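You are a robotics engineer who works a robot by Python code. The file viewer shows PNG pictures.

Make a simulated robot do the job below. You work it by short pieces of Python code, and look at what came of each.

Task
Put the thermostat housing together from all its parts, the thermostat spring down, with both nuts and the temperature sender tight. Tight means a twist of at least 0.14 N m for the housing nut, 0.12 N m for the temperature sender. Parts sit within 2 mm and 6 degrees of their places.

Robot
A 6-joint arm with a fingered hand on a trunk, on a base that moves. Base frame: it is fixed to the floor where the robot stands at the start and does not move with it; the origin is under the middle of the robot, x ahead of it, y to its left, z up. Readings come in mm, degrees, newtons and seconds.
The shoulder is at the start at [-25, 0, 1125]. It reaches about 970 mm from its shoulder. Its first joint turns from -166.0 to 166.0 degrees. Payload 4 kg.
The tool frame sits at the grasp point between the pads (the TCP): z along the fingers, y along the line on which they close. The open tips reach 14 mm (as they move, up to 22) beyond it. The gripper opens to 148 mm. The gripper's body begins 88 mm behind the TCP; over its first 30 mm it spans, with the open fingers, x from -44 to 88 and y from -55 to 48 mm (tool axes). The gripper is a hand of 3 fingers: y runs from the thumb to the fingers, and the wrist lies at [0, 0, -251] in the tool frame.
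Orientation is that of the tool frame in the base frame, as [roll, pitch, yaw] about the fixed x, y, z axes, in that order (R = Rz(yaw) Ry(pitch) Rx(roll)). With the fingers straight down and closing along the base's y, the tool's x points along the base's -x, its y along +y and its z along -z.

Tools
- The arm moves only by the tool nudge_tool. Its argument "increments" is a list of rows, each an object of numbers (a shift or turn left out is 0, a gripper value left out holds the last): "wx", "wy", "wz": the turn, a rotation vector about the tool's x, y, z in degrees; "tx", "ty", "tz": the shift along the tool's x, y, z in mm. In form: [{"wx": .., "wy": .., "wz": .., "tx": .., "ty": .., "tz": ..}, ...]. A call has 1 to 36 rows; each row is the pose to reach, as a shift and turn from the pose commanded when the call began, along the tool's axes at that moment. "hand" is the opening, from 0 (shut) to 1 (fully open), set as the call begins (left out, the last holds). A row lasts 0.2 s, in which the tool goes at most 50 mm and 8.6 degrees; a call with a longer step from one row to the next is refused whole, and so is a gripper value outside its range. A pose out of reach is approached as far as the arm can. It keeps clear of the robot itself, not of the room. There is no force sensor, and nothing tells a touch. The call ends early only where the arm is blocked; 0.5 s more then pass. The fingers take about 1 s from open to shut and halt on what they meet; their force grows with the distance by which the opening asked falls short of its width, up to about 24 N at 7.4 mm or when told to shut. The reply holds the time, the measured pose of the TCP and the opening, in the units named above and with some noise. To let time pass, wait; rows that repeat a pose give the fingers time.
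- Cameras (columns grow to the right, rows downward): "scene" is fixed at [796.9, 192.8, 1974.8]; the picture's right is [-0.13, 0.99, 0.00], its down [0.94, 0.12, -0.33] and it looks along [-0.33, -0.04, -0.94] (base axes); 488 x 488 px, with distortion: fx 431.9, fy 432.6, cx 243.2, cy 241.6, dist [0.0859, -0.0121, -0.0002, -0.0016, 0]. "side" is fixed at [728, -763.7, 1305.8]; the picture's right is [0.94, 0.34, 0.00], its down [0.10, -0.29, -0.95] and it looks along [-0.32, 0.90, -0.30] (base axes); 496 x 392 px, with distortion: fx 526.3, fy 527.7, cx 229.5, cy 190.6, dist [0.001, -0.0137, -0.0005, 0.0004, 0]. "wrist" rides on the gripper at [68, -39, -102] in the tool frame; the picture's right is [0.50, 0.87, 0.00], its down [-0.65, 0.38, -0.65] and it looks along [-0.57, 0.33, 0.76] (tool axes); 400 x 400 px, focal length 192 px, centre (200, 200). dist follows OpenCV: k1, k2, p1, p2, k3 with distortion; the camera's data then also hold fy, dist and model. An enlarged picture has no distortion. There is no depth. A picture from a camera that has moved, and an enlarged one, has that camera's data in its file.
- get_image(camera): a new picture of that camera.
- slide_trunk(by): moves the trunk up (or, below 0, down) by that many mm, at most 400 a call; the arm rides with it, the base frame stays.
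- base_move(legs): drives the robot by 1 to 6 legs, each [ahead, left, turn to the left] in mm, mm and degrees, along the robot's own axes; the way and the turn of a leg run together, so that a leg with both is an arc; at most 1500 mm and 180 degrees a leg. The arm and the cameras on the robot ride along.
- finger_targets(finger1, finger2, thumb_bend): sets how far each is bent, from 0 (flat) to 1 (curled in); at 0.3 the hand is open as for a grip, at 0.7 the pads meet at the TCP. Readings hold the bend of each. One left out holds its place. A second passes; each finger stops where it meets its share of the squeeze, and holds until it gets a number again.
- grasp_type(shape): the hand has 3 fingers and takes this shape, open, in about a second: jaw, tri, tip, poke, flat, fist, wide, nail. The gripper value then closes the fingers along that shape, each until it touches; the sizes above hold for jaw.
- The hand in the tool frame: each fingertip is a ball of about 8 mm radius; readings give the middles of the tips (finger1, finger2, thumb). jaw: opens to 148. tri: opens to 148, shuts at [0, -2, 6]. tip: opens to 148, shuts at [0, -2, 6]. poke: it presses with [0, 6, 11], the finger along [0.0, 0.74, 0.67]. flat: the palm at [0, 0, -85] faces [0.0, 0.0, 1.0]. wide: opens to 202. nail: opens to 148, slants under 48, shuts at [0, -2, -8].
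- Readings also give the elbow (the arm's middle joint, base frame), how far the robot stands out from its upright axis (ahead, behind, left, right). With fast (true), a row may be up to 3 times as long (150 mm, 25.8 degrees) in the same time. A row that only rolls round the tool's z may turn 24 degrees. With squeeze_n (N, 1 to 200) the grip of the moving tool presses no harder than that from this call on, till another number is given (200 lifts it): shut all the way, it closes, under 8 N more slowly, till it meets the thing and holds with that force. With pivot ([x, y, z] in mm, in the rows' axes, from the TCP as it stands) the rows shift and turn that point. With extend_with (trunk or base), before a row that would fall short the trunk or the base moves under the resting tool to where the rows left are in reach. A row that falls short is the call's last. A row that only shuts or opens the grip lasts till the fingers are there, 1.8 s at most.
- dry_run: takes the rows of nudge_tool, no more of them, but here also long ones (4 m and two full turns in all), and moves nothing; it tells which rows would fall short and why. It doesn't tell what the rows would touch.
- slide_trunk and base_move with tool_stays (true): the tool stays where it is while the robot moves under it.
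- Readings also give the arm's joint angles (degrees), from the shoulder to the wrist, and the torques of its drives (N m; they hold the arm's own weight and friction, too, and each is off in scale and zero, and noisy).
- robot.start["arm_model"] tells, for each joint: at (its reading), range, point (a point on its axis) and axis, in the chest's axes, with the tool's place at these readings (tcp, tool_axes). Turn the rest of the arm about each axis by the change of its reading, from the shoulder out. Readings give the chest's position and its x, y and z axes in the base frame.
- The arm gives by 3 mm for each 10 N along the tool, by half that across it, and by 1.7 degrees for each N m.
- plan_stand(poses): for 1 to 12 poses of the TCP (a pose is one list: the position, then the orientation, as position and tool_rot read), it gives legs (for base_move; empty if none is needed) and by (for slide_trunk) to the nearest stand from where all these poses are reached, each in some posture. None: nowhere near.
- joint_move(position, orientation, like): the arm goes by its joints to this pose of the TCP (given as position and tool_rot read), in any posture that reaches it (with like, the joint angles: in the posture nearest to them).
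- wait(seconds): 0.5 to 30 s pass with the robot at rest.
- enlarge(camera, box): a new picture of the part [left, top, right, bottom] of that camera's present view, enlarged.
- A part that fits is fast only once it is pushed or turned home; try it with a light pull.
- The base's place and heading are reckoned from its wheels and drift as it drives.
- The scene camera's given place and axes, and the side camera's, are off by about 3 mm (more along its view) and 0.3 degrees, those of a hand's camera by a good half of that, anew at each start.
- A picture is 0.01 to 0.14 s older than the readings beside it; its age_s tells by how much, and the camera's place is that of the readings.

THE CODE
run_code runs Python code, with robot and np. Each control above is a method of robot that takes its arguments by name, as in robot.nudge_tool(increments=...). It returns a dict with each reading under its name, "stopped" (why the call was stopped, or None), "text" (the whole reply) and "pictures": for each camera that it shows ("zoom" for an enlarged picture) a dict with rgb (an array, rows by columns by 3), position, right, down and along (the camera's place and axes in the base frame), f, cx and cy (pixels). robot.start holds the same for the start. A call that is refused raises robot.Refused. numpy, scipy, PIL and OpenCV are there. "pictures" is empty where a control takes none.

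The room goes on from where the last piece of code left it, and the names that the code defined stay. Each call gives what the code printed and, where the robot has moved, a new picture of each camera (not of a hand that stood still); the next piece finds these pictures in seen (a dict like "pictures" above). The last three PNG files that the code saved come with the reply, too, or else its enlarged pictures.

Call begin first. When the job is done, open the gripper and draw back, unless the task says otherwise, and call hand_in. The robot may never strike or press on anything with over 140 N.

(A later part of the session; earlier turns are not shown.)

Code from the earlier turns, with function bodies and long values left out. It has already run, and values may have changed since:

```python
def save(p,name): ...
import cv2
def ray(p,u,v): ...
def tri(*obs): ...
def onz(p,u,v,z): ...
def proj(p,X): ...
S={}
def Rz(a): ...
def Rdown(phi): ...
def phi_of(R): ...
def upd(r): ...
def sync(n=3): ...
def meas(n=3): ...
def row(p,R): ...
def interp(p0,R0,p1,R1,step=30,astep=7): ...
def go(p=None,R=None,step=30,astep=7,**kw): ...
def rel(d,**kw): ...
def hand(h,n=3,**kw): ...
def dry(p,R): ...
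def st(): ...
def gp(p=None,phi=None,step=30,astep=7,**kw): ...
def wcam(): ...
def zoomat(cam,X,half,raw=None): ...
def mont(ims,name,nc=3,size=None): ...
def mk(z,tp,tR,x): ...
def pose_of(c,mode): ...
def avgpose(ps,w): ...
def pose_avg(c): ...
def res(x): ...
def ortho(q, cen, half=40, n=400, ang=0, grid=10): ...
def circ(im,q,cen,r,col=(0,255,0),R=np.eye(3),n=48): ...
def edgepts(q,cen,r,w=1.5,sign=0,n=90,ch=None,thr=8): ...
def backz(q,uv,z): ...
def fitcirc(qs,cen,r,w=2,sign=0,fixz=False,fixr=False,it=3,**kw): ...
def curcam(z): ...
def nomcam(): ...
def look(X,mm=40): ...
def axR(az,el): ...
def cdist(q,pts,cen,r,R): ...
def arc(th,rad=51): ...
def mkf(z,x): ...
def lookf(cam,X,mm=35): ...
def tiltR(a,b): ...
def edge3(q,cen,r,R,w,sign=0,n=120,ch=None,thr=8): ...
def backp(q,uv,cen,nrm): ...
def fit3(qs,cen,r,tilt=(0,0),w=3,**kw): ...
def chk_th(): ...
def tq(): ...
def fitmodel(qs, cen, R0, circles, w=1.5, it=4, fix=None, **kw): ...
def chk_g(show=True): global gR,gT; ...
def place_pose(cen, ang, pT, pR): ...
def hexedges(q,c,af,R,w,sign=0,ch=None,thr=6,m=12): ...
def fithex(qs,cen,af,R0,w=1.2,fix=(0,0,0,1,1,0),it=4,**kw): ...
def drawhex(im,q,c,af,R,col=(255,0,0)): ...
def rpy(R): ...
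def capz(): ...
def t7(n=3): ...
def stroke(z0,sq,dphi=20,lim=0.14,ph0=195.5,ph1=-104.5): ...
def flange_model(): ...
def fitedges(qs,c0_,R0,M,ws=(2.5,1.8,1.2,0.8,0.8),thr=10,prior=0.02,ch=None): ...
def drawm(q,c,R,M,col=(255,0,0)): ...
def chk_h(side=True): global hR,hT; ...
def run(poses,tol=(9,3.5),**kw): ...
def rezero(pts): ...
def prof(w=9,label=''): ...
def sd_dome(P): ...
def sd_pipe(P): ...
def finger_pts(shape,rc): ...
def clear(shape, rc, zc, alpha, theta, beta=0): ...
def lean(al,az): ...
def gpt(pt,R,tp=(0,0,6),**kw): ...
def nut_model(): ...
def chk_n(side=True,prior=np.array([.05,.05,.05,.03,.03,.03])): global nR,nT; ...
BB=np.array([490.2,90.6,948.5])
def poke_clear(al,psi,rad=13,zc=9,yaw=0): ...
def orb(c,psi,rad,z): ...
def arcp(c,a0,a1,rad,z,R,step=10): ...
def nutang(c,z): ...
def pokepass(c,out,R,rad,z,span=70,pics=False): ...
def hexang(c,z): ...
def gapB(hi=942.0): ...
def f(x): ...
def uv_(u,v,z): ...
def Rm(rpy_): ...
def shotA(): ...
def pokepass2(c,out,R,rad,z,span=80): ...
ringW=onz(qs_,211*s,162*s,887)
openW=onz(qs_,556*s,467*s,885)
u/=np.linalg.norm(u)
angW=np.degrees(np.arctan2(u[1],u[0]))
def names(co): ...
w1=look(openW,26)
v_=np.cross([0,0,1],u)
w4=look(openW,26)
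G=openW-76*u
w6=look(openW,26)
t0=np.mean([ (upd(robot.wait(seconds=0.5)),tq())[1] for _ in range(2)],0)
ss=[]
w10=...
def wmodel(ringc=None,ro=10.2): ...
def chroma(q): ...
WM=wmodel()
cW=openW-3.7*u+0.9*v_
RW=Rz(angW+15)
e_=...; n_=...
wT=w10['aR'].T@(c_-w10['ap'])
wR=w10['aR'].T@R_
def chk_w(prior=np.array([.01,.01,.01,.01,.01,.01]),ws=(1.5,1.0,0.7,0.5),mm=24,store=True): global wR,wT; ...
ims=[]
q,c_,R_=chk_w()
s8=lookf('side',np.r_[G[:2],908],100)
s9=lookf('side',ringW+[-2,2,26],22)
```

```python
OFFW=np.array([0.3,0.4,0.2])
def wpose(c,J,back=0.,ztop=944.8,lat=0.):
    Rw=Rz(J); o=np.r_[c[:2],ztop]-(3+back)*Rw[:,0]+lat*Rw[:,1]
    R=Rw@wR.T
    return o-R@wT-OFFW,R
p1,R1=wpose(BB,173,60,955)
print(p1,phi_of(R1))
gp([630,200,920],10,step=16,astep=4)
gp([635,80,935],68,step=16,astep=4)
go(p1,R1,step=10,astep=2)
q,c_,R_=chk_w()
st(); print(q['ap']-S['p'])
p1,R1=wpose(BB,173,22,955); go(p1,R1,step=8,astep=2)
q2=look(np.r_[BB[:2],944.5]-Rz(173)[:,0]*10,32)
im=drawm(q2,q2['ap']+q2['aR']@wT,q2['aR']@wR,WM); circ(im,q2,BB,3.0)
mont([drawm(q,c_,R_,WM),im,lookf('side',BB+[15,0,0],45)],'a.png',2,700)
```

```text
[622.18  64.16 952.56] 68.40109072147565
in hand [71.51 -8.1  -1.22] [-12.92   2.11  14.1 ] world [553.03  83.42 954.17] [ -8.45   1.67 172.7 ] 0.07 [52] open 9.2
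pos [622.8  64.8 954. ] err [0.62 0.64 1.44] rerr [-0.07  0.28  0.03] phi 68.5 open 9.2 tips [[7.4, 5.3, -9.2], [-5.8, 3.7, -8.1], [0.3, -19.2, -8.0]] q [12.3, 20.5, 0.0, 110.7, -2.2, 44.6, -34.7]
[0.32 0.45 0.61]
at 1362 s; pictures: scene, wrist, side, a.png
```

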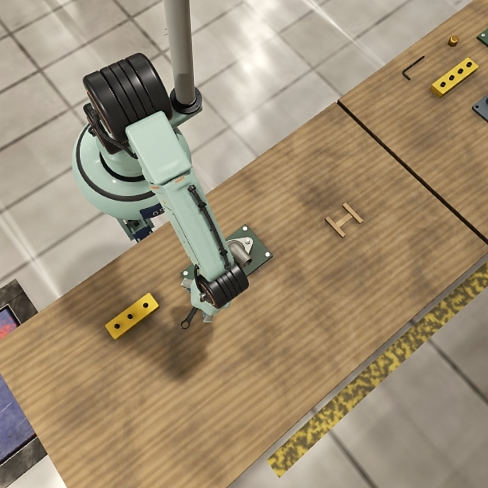

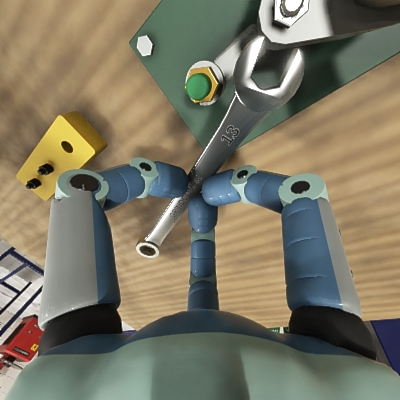

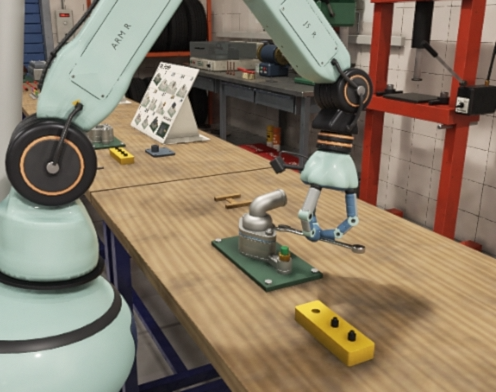

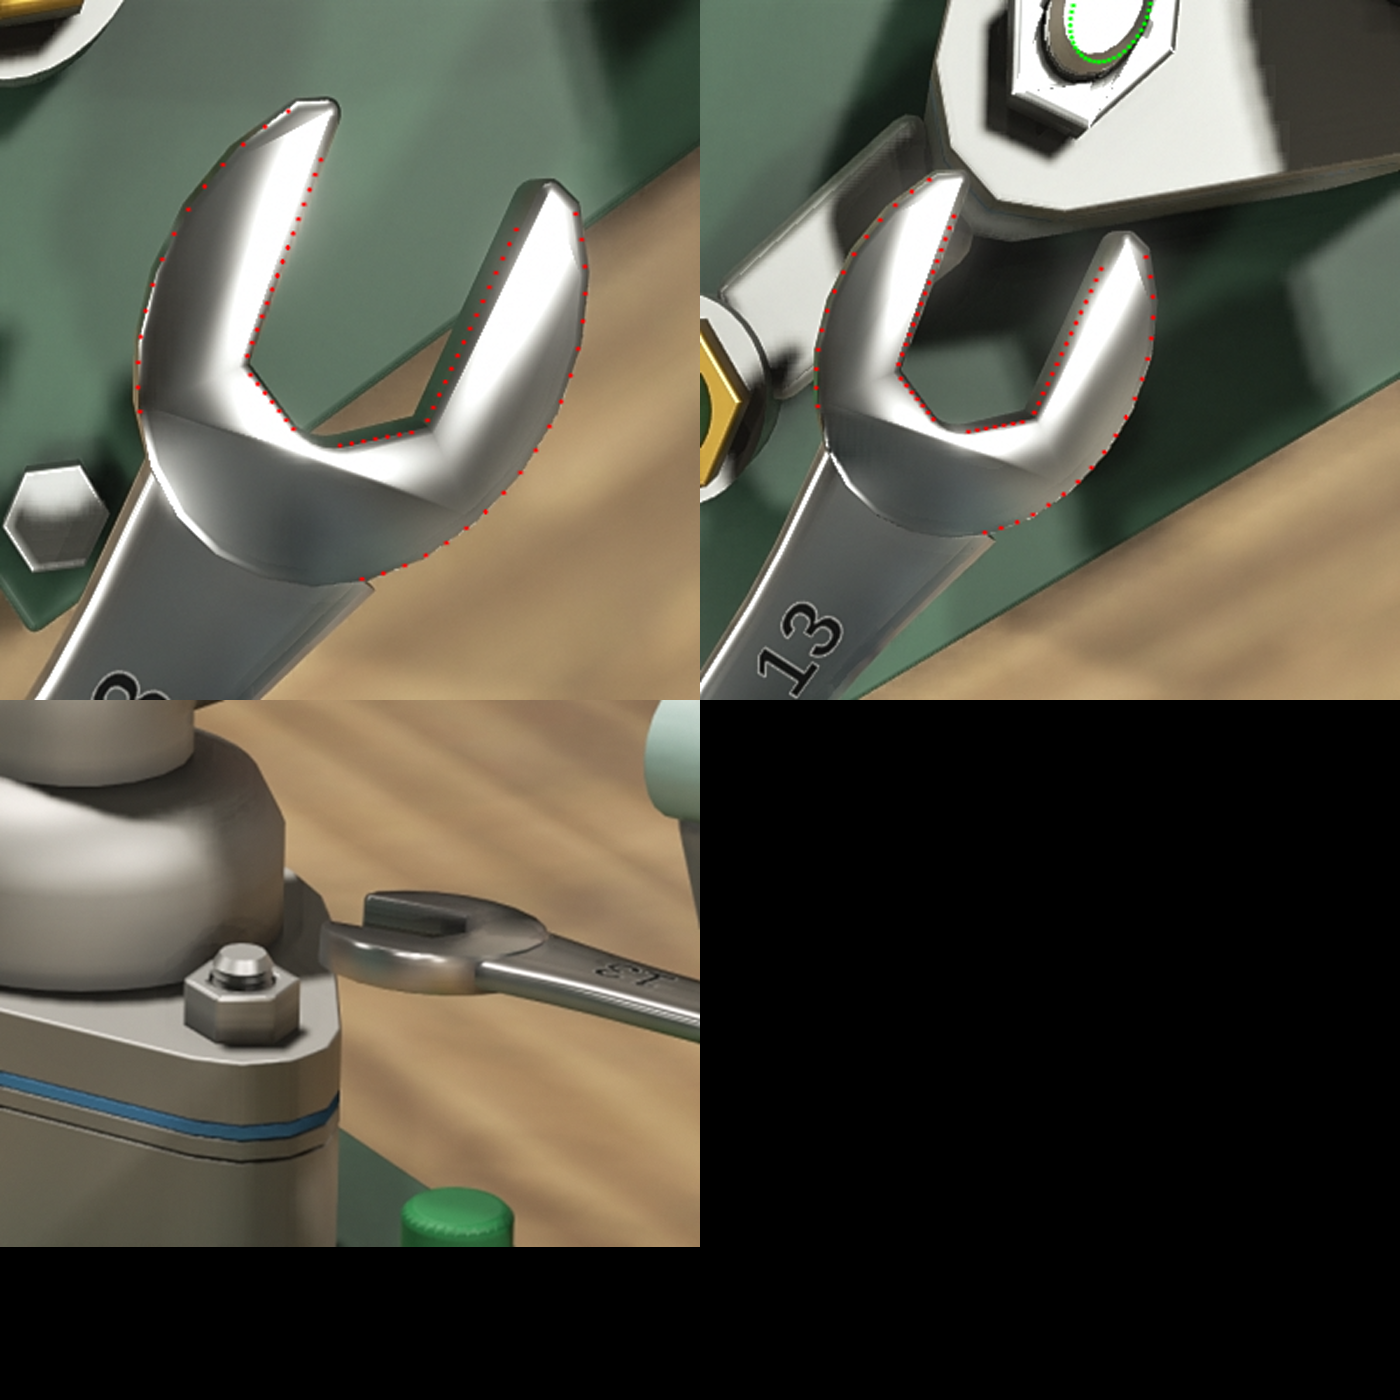

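```python
wT=np.array([71.56,-8.76,-2.65]); wR=np.diag([1,-1,-1])@Rm([-4.3,0.0,14.7])
p1,R1=wpose(BB,173,22,955); go(p1,R1,step=8,astep=2)
p1,R1=wpose(BB,173,19,948); go(p1,R1,step=3,astep=2)
def showW(c,J,back,ztop=944.8,side=True):
    q=look(np.r_[c[:2],944.5]-Rz(J)[:,0]*(back/2+2),18+back/2)
    cw=q['ap']+q['aR']@wT; Rw=q['aR']@wR
    ims=[drawm(q,cw,Rw,WM)]; circ(ims[0],q,np.r_[c[:2],948.55],3.0)
    if side:
        s_=lookf('side',np.r_[c[:2],943]-Rz(J)[:,0]*(back/2+5),24); ims.append(drawm(s_,cw,Rw,WM)); circ(ims[1],s_,np.r_[c[:2],948.55],3.0)
    print('head',cw,rpy(Rw))
    return q,ims
q,ims=showW(BB,173,19)
mont(ims,'a.png',2,800)
```

```text
head [512.44  88.53 947.47] [  0.15   0.05 173.09]
at 1364 s; pictures: scene, wrist, side, a.png
```

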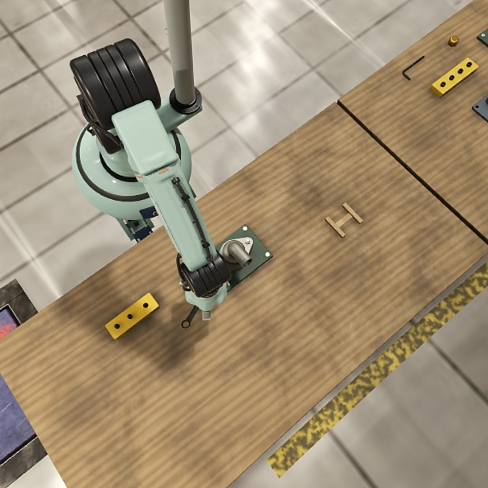

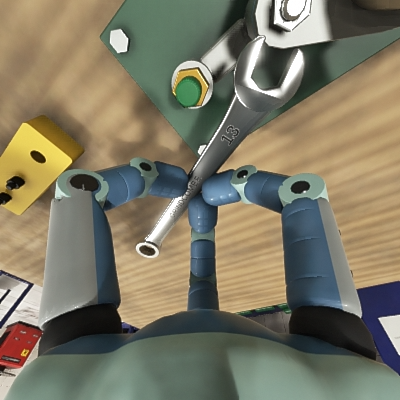

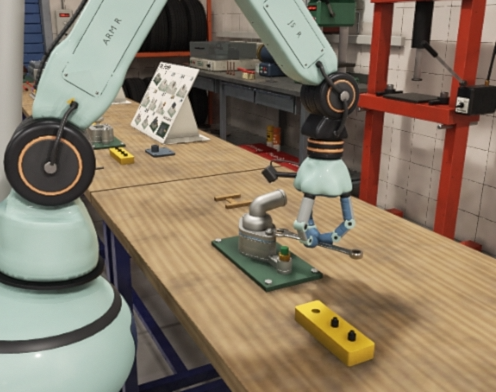

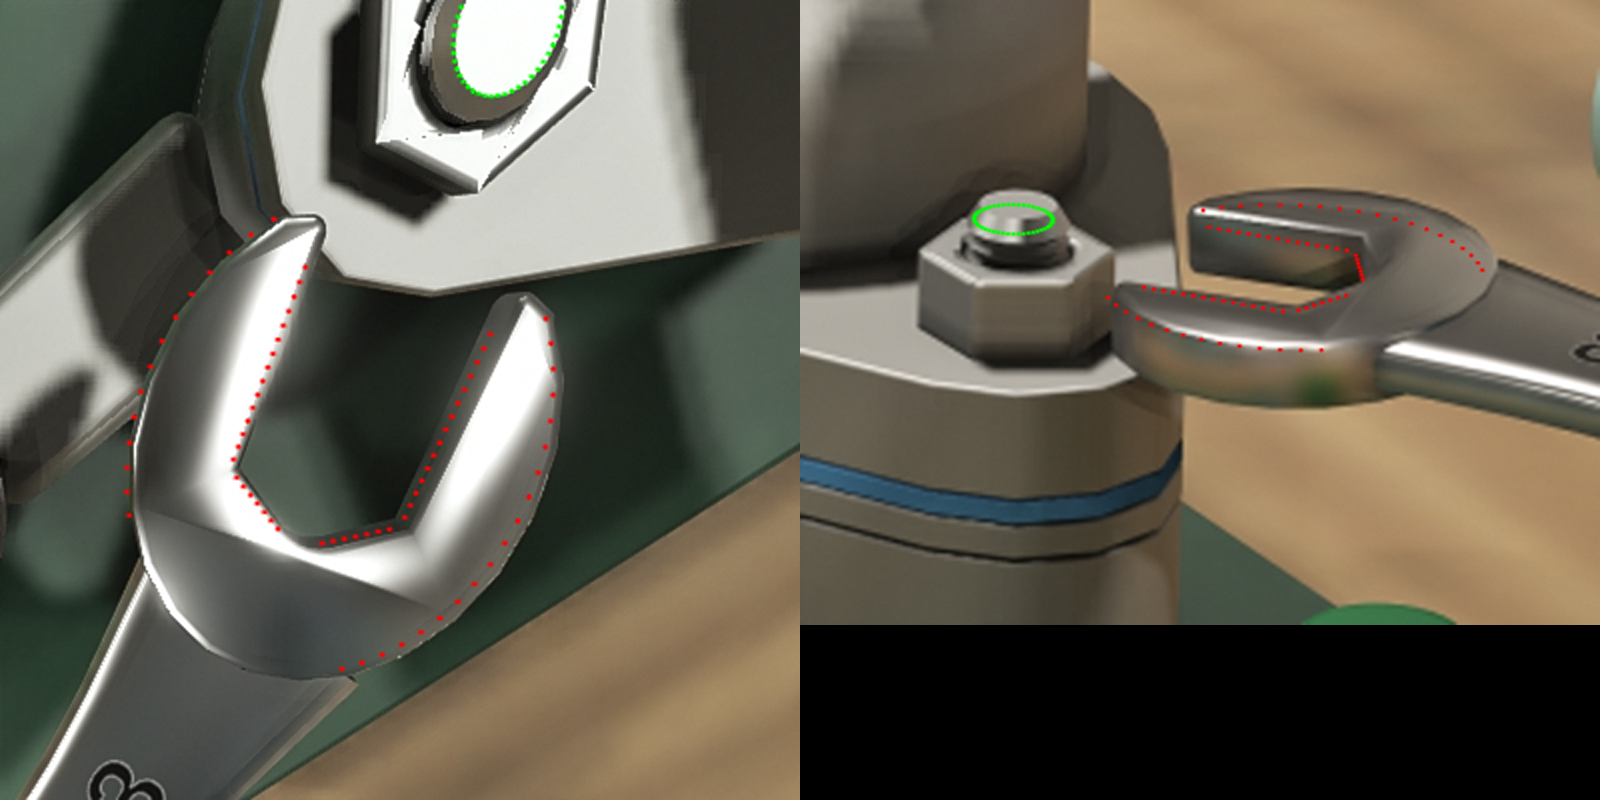

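```python
wT=wT+np.array([0,0.5,0])
p1,R1=wpose(BB,173,15,945.2); go(p1,R1,step=2,astep=2)
def topW(c,J,back,z=944.8,half=18):
    cen=np.r_[c[:2],z]-Rz(J)[:,0]*(back/2+1)
    q=look(cen,half*1.15); im=ortho(q,cen,half,720,J-90,0)
    k=720/2/half
    for y_,col in ((-6.5,(255,0,0)),(6.5,(255,0,0)),(0,(0,255,255))):
        x_=int(round(359.5+y_*k))
        for yy in range(0,720,12): cv2.line(im,(x_,yy),(x_,yy+3),col,1)
    return q,im
q,im=topW(BB,173,15); _,ims=showW(BB,173,15)
mont([im,ims[1]],'a.png',2,720)
```

```text
head [508.3   88.86 944.99] [  0.15   0.08 173.09]
at 1365 s; pictures: scene, wrist, side, a.png
```

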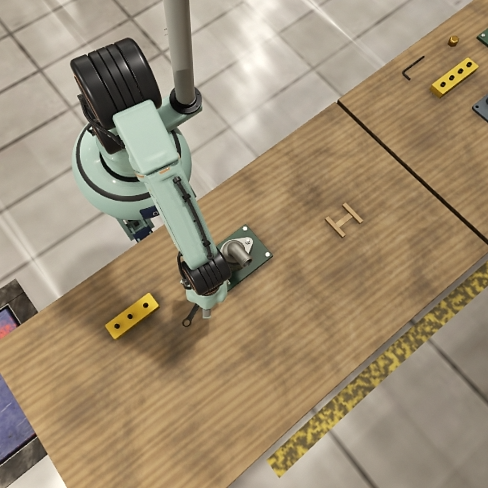

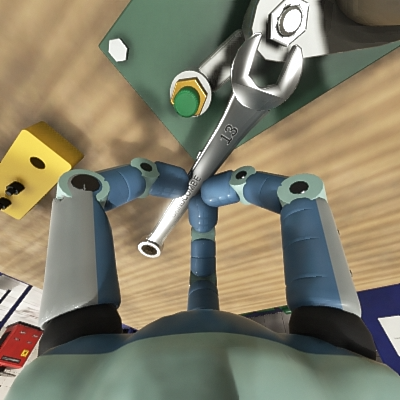

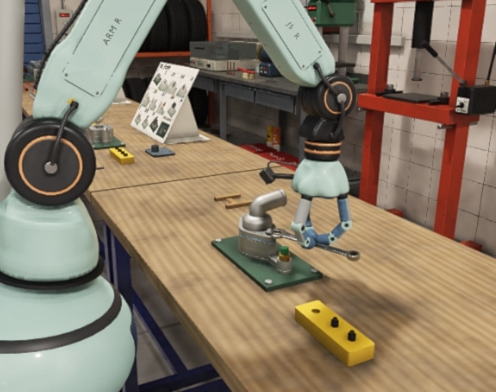

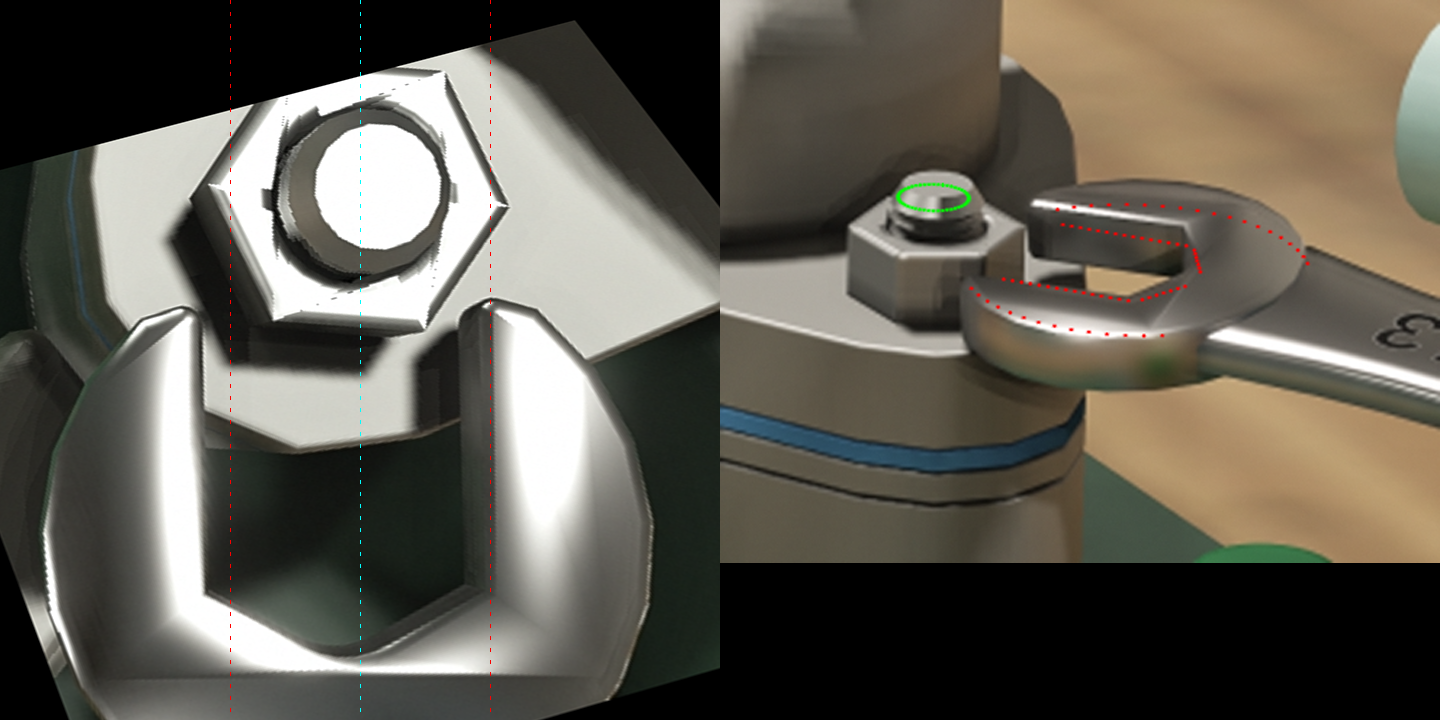

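```python
def wgo(c,J,back,ztop,lat=0,step=3,astep=3):
    p,R=wpose(c,J,back,ztop,lat); return go(p,R,step=step,astep=astep)
def warc(c,J0,J1,back,ztop,lat=0,astep=2):
    n=max(1,int(np.ceil(abs(J1-J0)/astep))); return run([wpose(c,J0+(J1-J0)*k/n,back,ztop,lat) for k in range(1,n+1)])
wgo(BB,173,18,947.5,step=2)
q,im0=topW(BB,173,18,z=947.3)
warc(BB,173,139,18,947.5,astep=3)
wgo(BB,139,15,946.3,step=2)
q,im=topW(BB,139,15,z=945.3); _,ims=showW(BB,139,15)
mont([im0,im,ims[0],ims[1]],'a.png',2,720)
```

```text
head [504.58  78.18 946.26] [  0.1    0.04 139.18]
at 1370 s; pictures: scene, wrist, side, a.png
```

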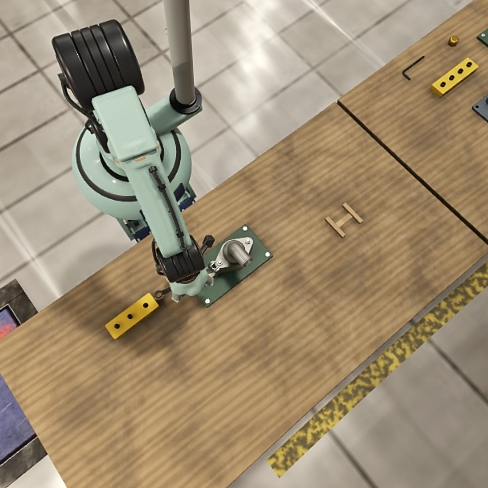

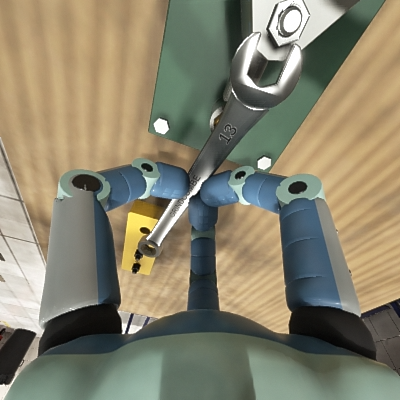

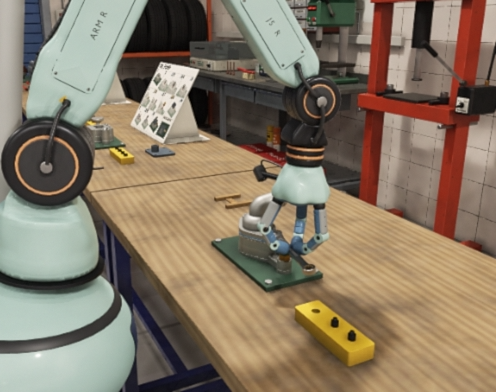

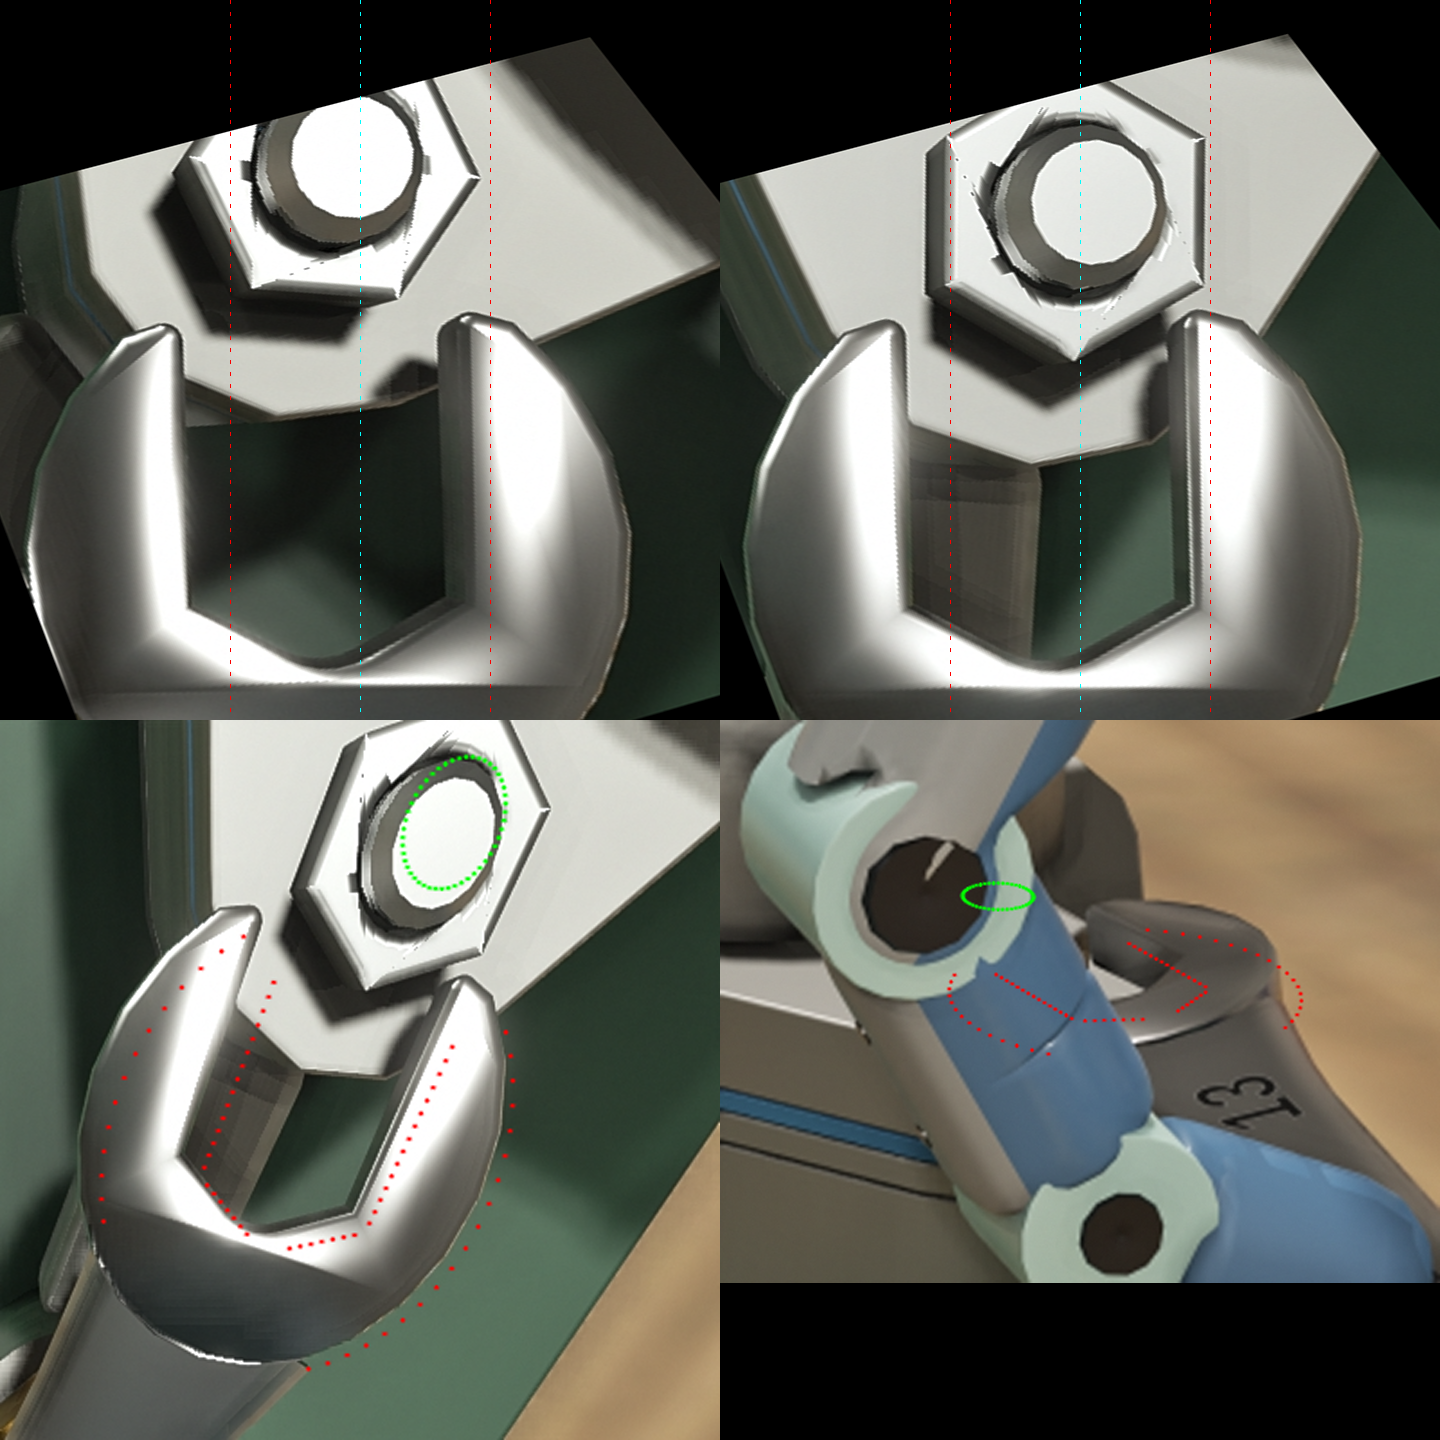

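```python
print(S['r']['fingertips'],S['r']['opening'])
def rawpair():
    a=robot.enlarge(camera='wrist',box=[220,20,320,120])['pictures']['zoom']['rgb']
    b=robot.enlarge(camera='wrist',box=[130,165,235,270])['pictures']['zoom']['rgb']
    return [a,b]
r0=rawpair()
upd(robot.wait(seconds=3)); r1=rawpair()
wgo(BB,139,20,948,step=2); wgo(BB,139,15,946.3,step=2); r2=rawpair()
print(S['r']['fingertips'],S['r']['opening'])
mont([r0[0],r1[0],r2[0],r0[1],r1[1],r2[1]],'a.png',3,500)
```

```text
[[6.2, 4.0, -8.4], [-3.5, 2.9, -7.8], [0.1, -18.4, -8.3]] 6.3
[[3.8, -0.3, -9.4], [-2.4, -1.2, -8.9], [-0.5, -9.6, -9.6]] 0.0
at 1375 s; pictures: scene, wrist, side, a.png
```

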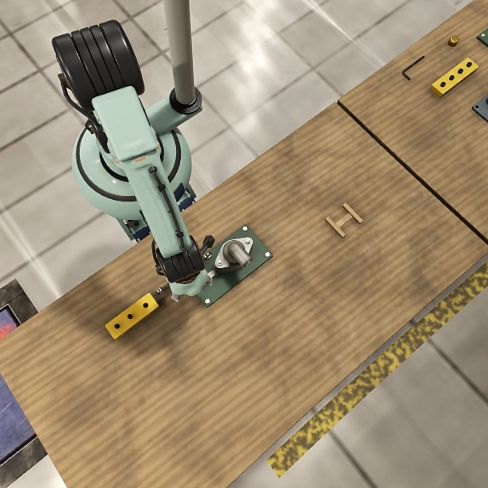

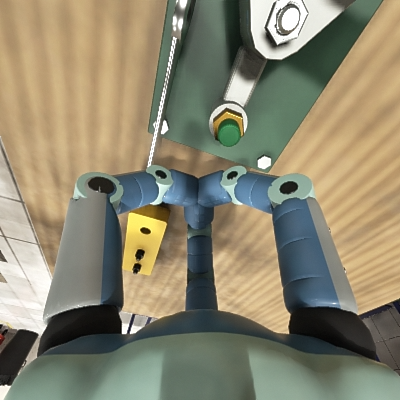

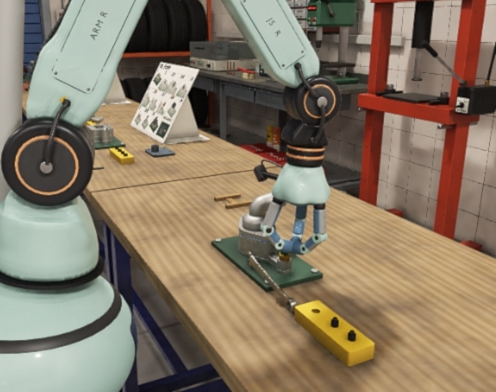

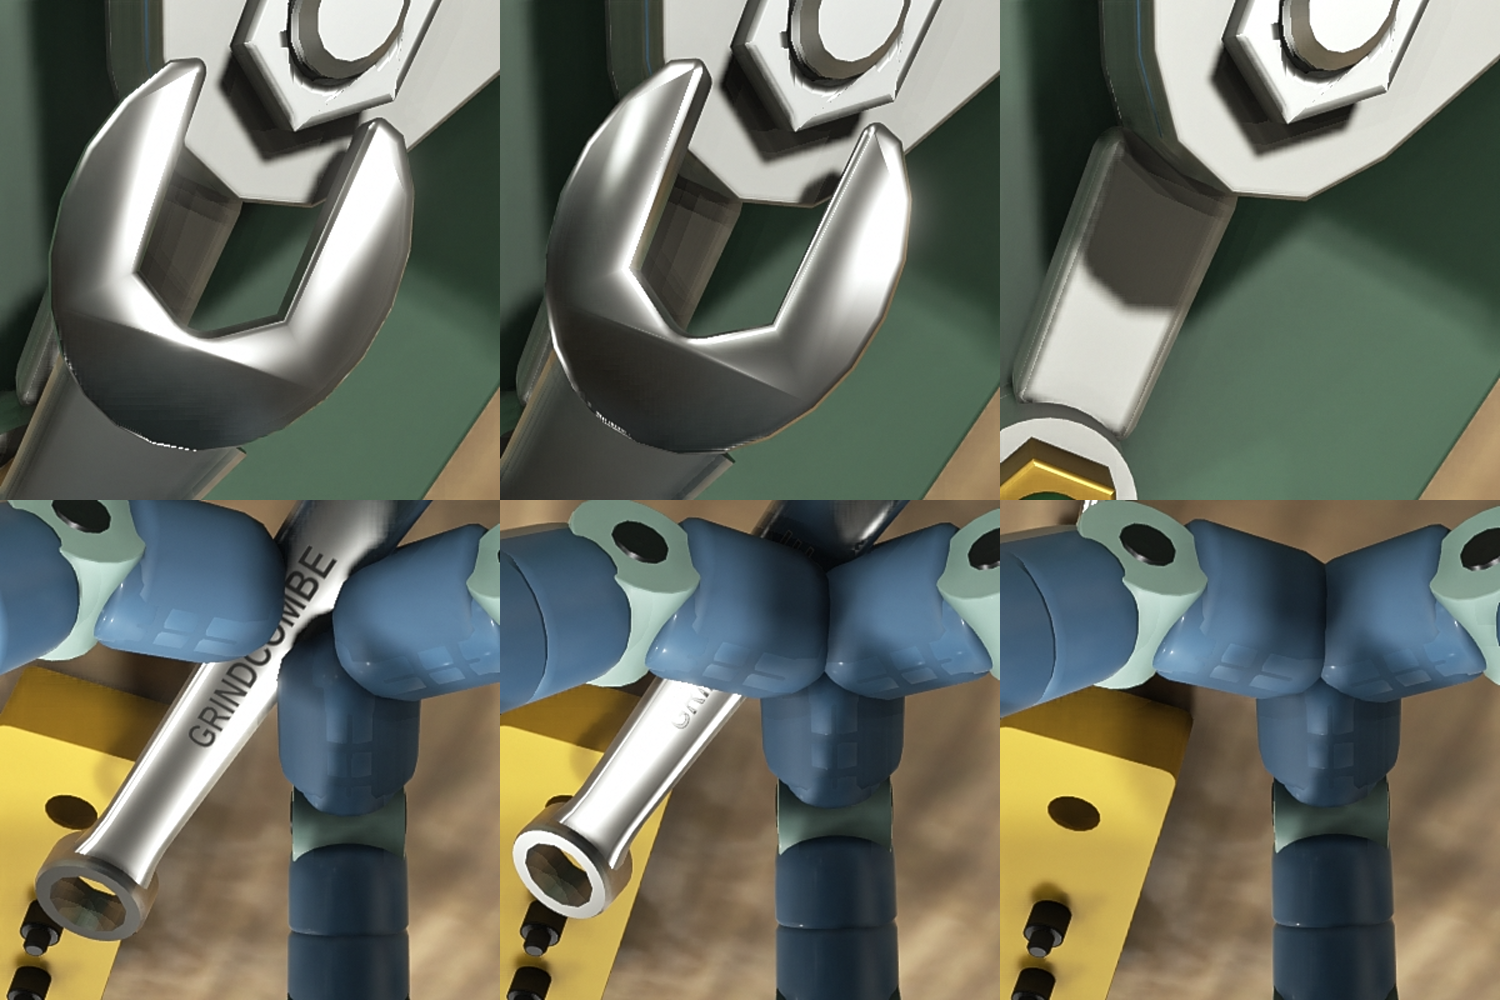

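```python
rel([0,0,40],step=10)
S['phi']=phi_of(S['R'])
gp([600,60,1030],S['phi'],step=20)
Xw=np.array([510,10,890.])
a1=lookf('scene',Xw,130); b1=lookf('side',Xw,110)
mont([a1,b1],'a.png',2,800)
```

```text
at 1377 s; pictures: scene, wrist, side, a.png
```

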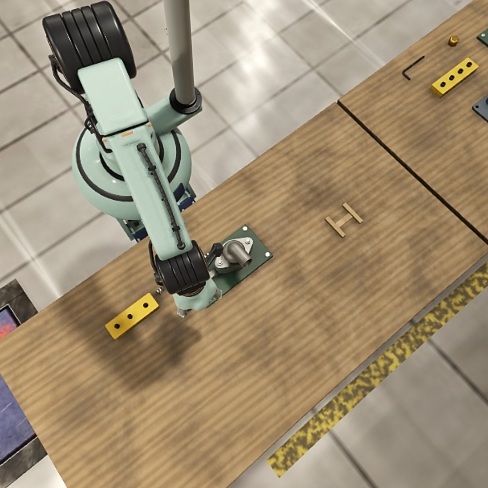

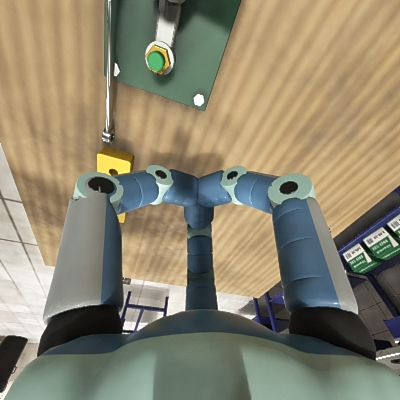

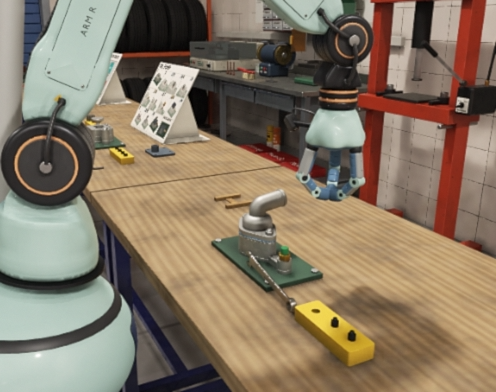

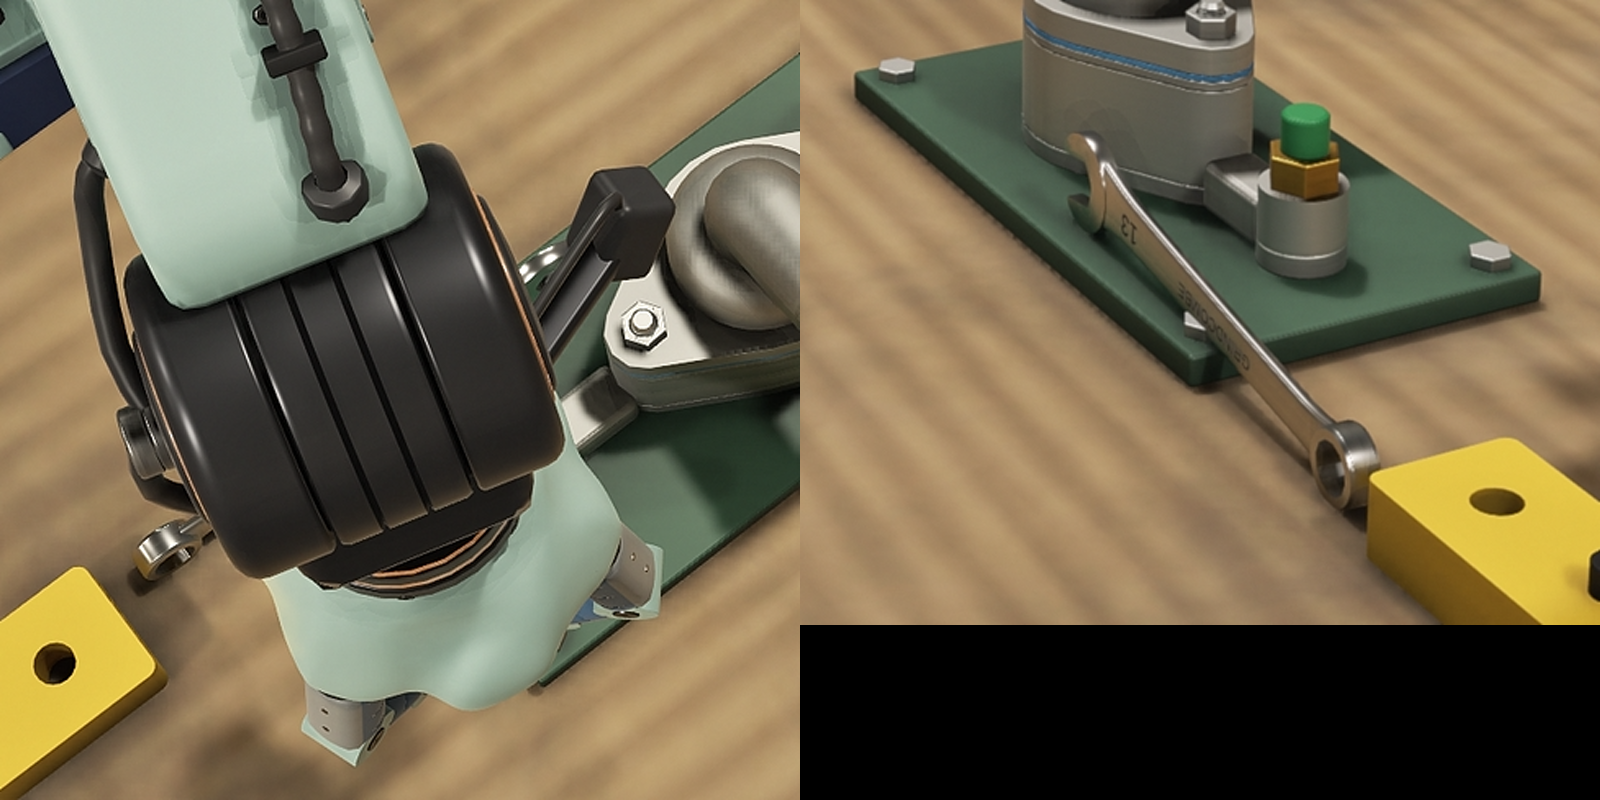

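```python
upd(robot.grasp_type(shape='jaw')); hand(0.5,n=6,squeeze_n=200)
gp([640,130,1040],S['phi'],step=25)
a1=lookf('scene',[515,15,890],110)
b1=lookf('side',[470,60,900],35); b2=lookf('side',[560,-45,890],35)
mont([a1,ortho(a1,[515,15,895],100,600,0,20),b1,b2],'a.png',2,750)
```

```text
at 1382 s; pictures: scene, wrist, side, a.png
```

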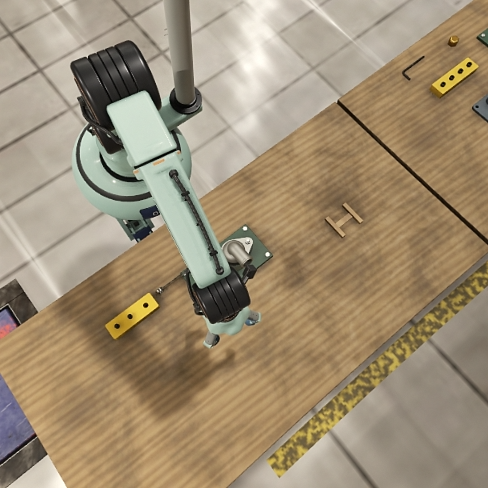

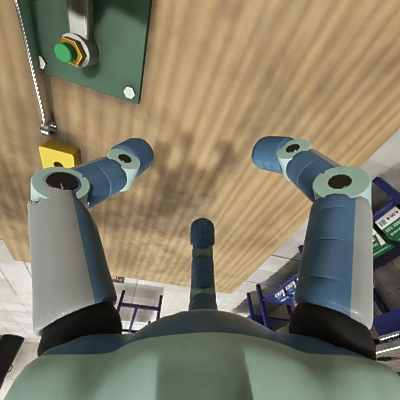

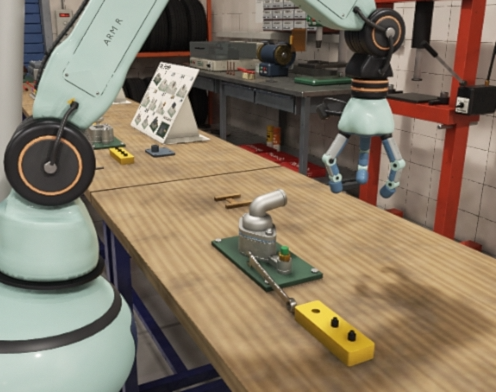

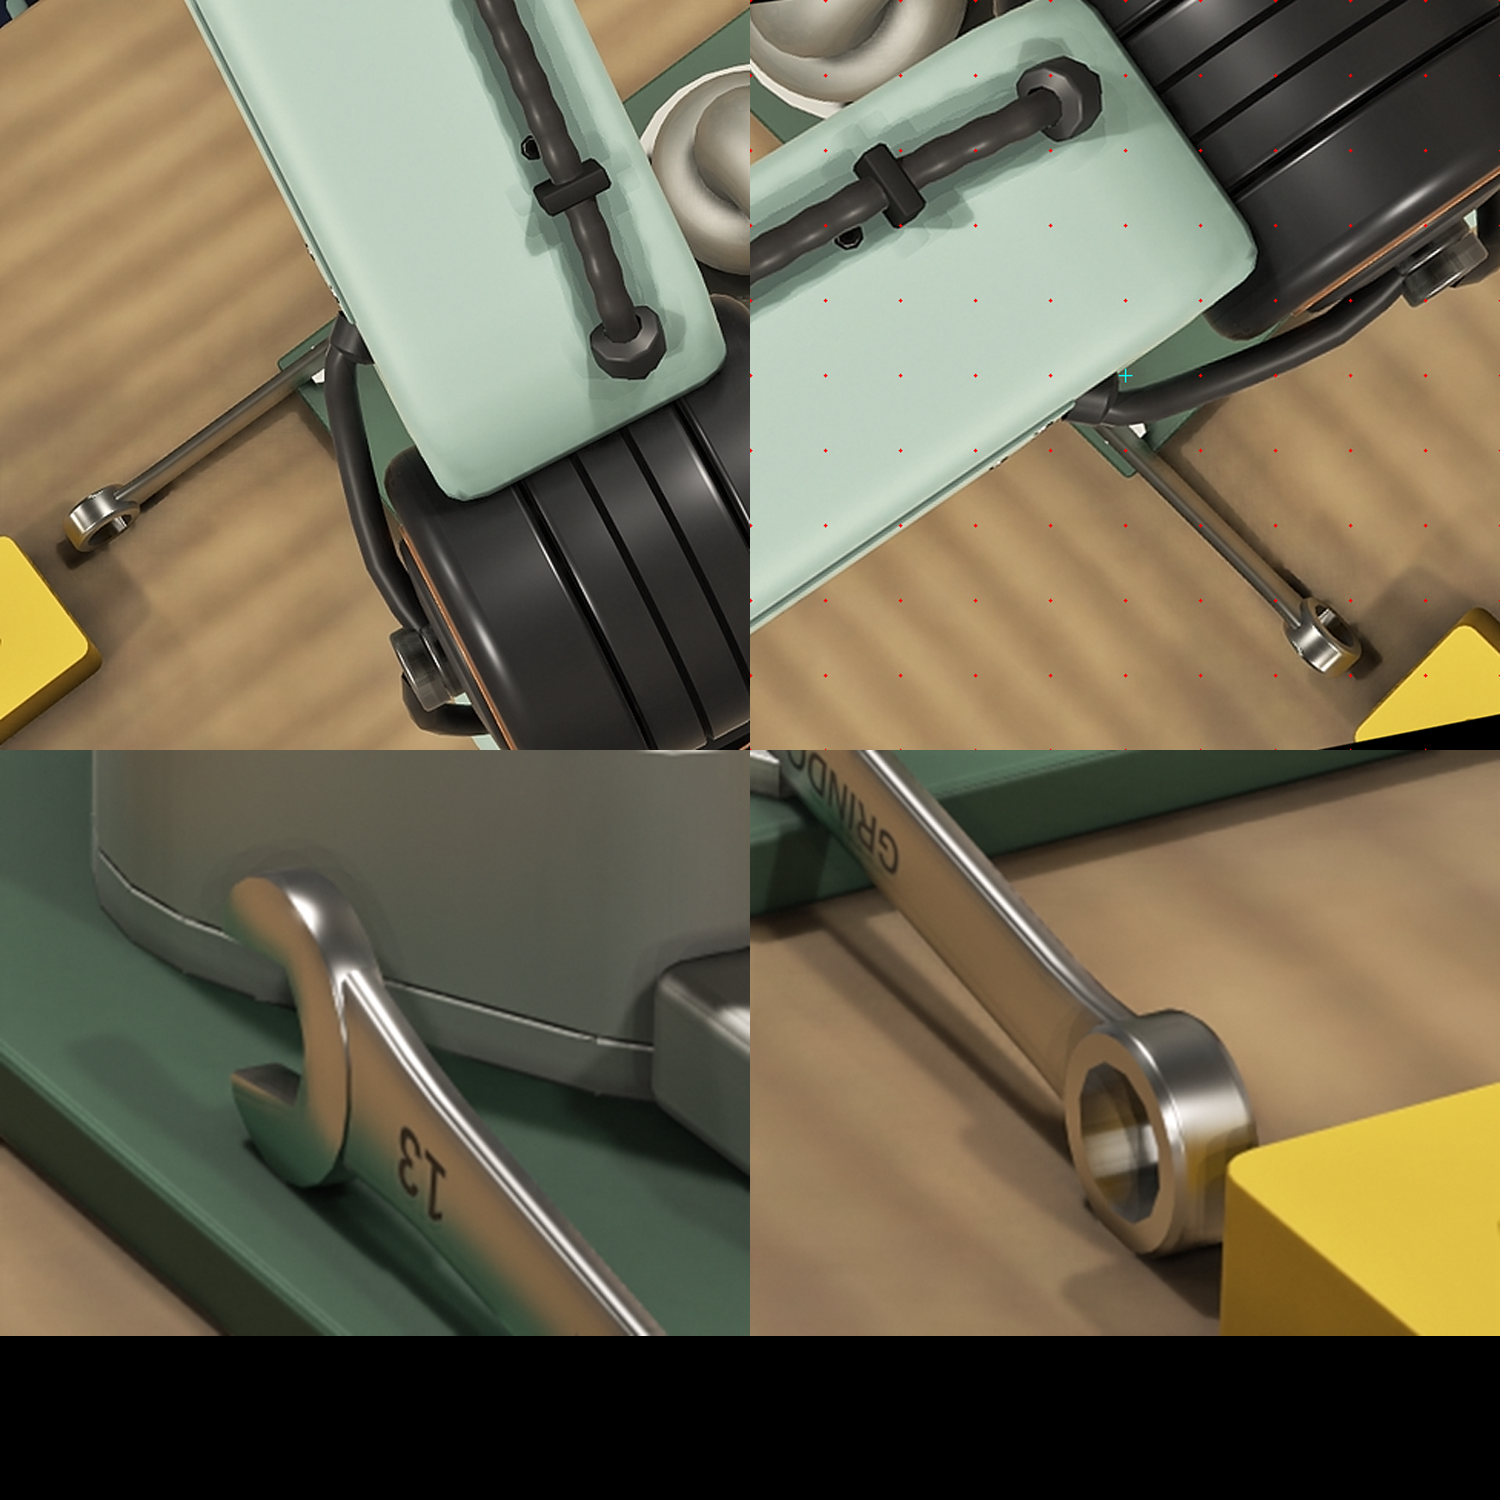

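```python
hand(0.22,n=6)
gp([545,-35,1030],45,step=25)
gp([535,-25,975],45,step=20)
st()
k1=look([520,-8,895],80)
gp([520,-60,960],45,step=20)
k2=look([520,-8,895],80)
ks=lookf('side',[520,-8,895],90)
mont([k1,k2,ortho(k1,[520,-8,900],80,700,135,10),ortho(k2,[520,-8,900],80,700,135,10)],'a.png',2,750)
print(k1['position'],k2['position'])
```

```text
pos [537.  -22.6 975.3] err [2.  2.4 0.3] rerr [-0.35  0.21 -0.3 ] phi 44.7 open 31.6 tips [[21.0, 12.1, 6.4], [-21.4, 11.8, 5.3], [-0.1, -24.2, 5.5]] q [20.0, 3.1, 0.0, 134.5, 4.2, 35.7, -23.6]
[ 458.91   -3.26 1076.97] [ 443.09  -39.08 1062.12]
at 1388 s; pictures: scene, wrist, side, a.png
```

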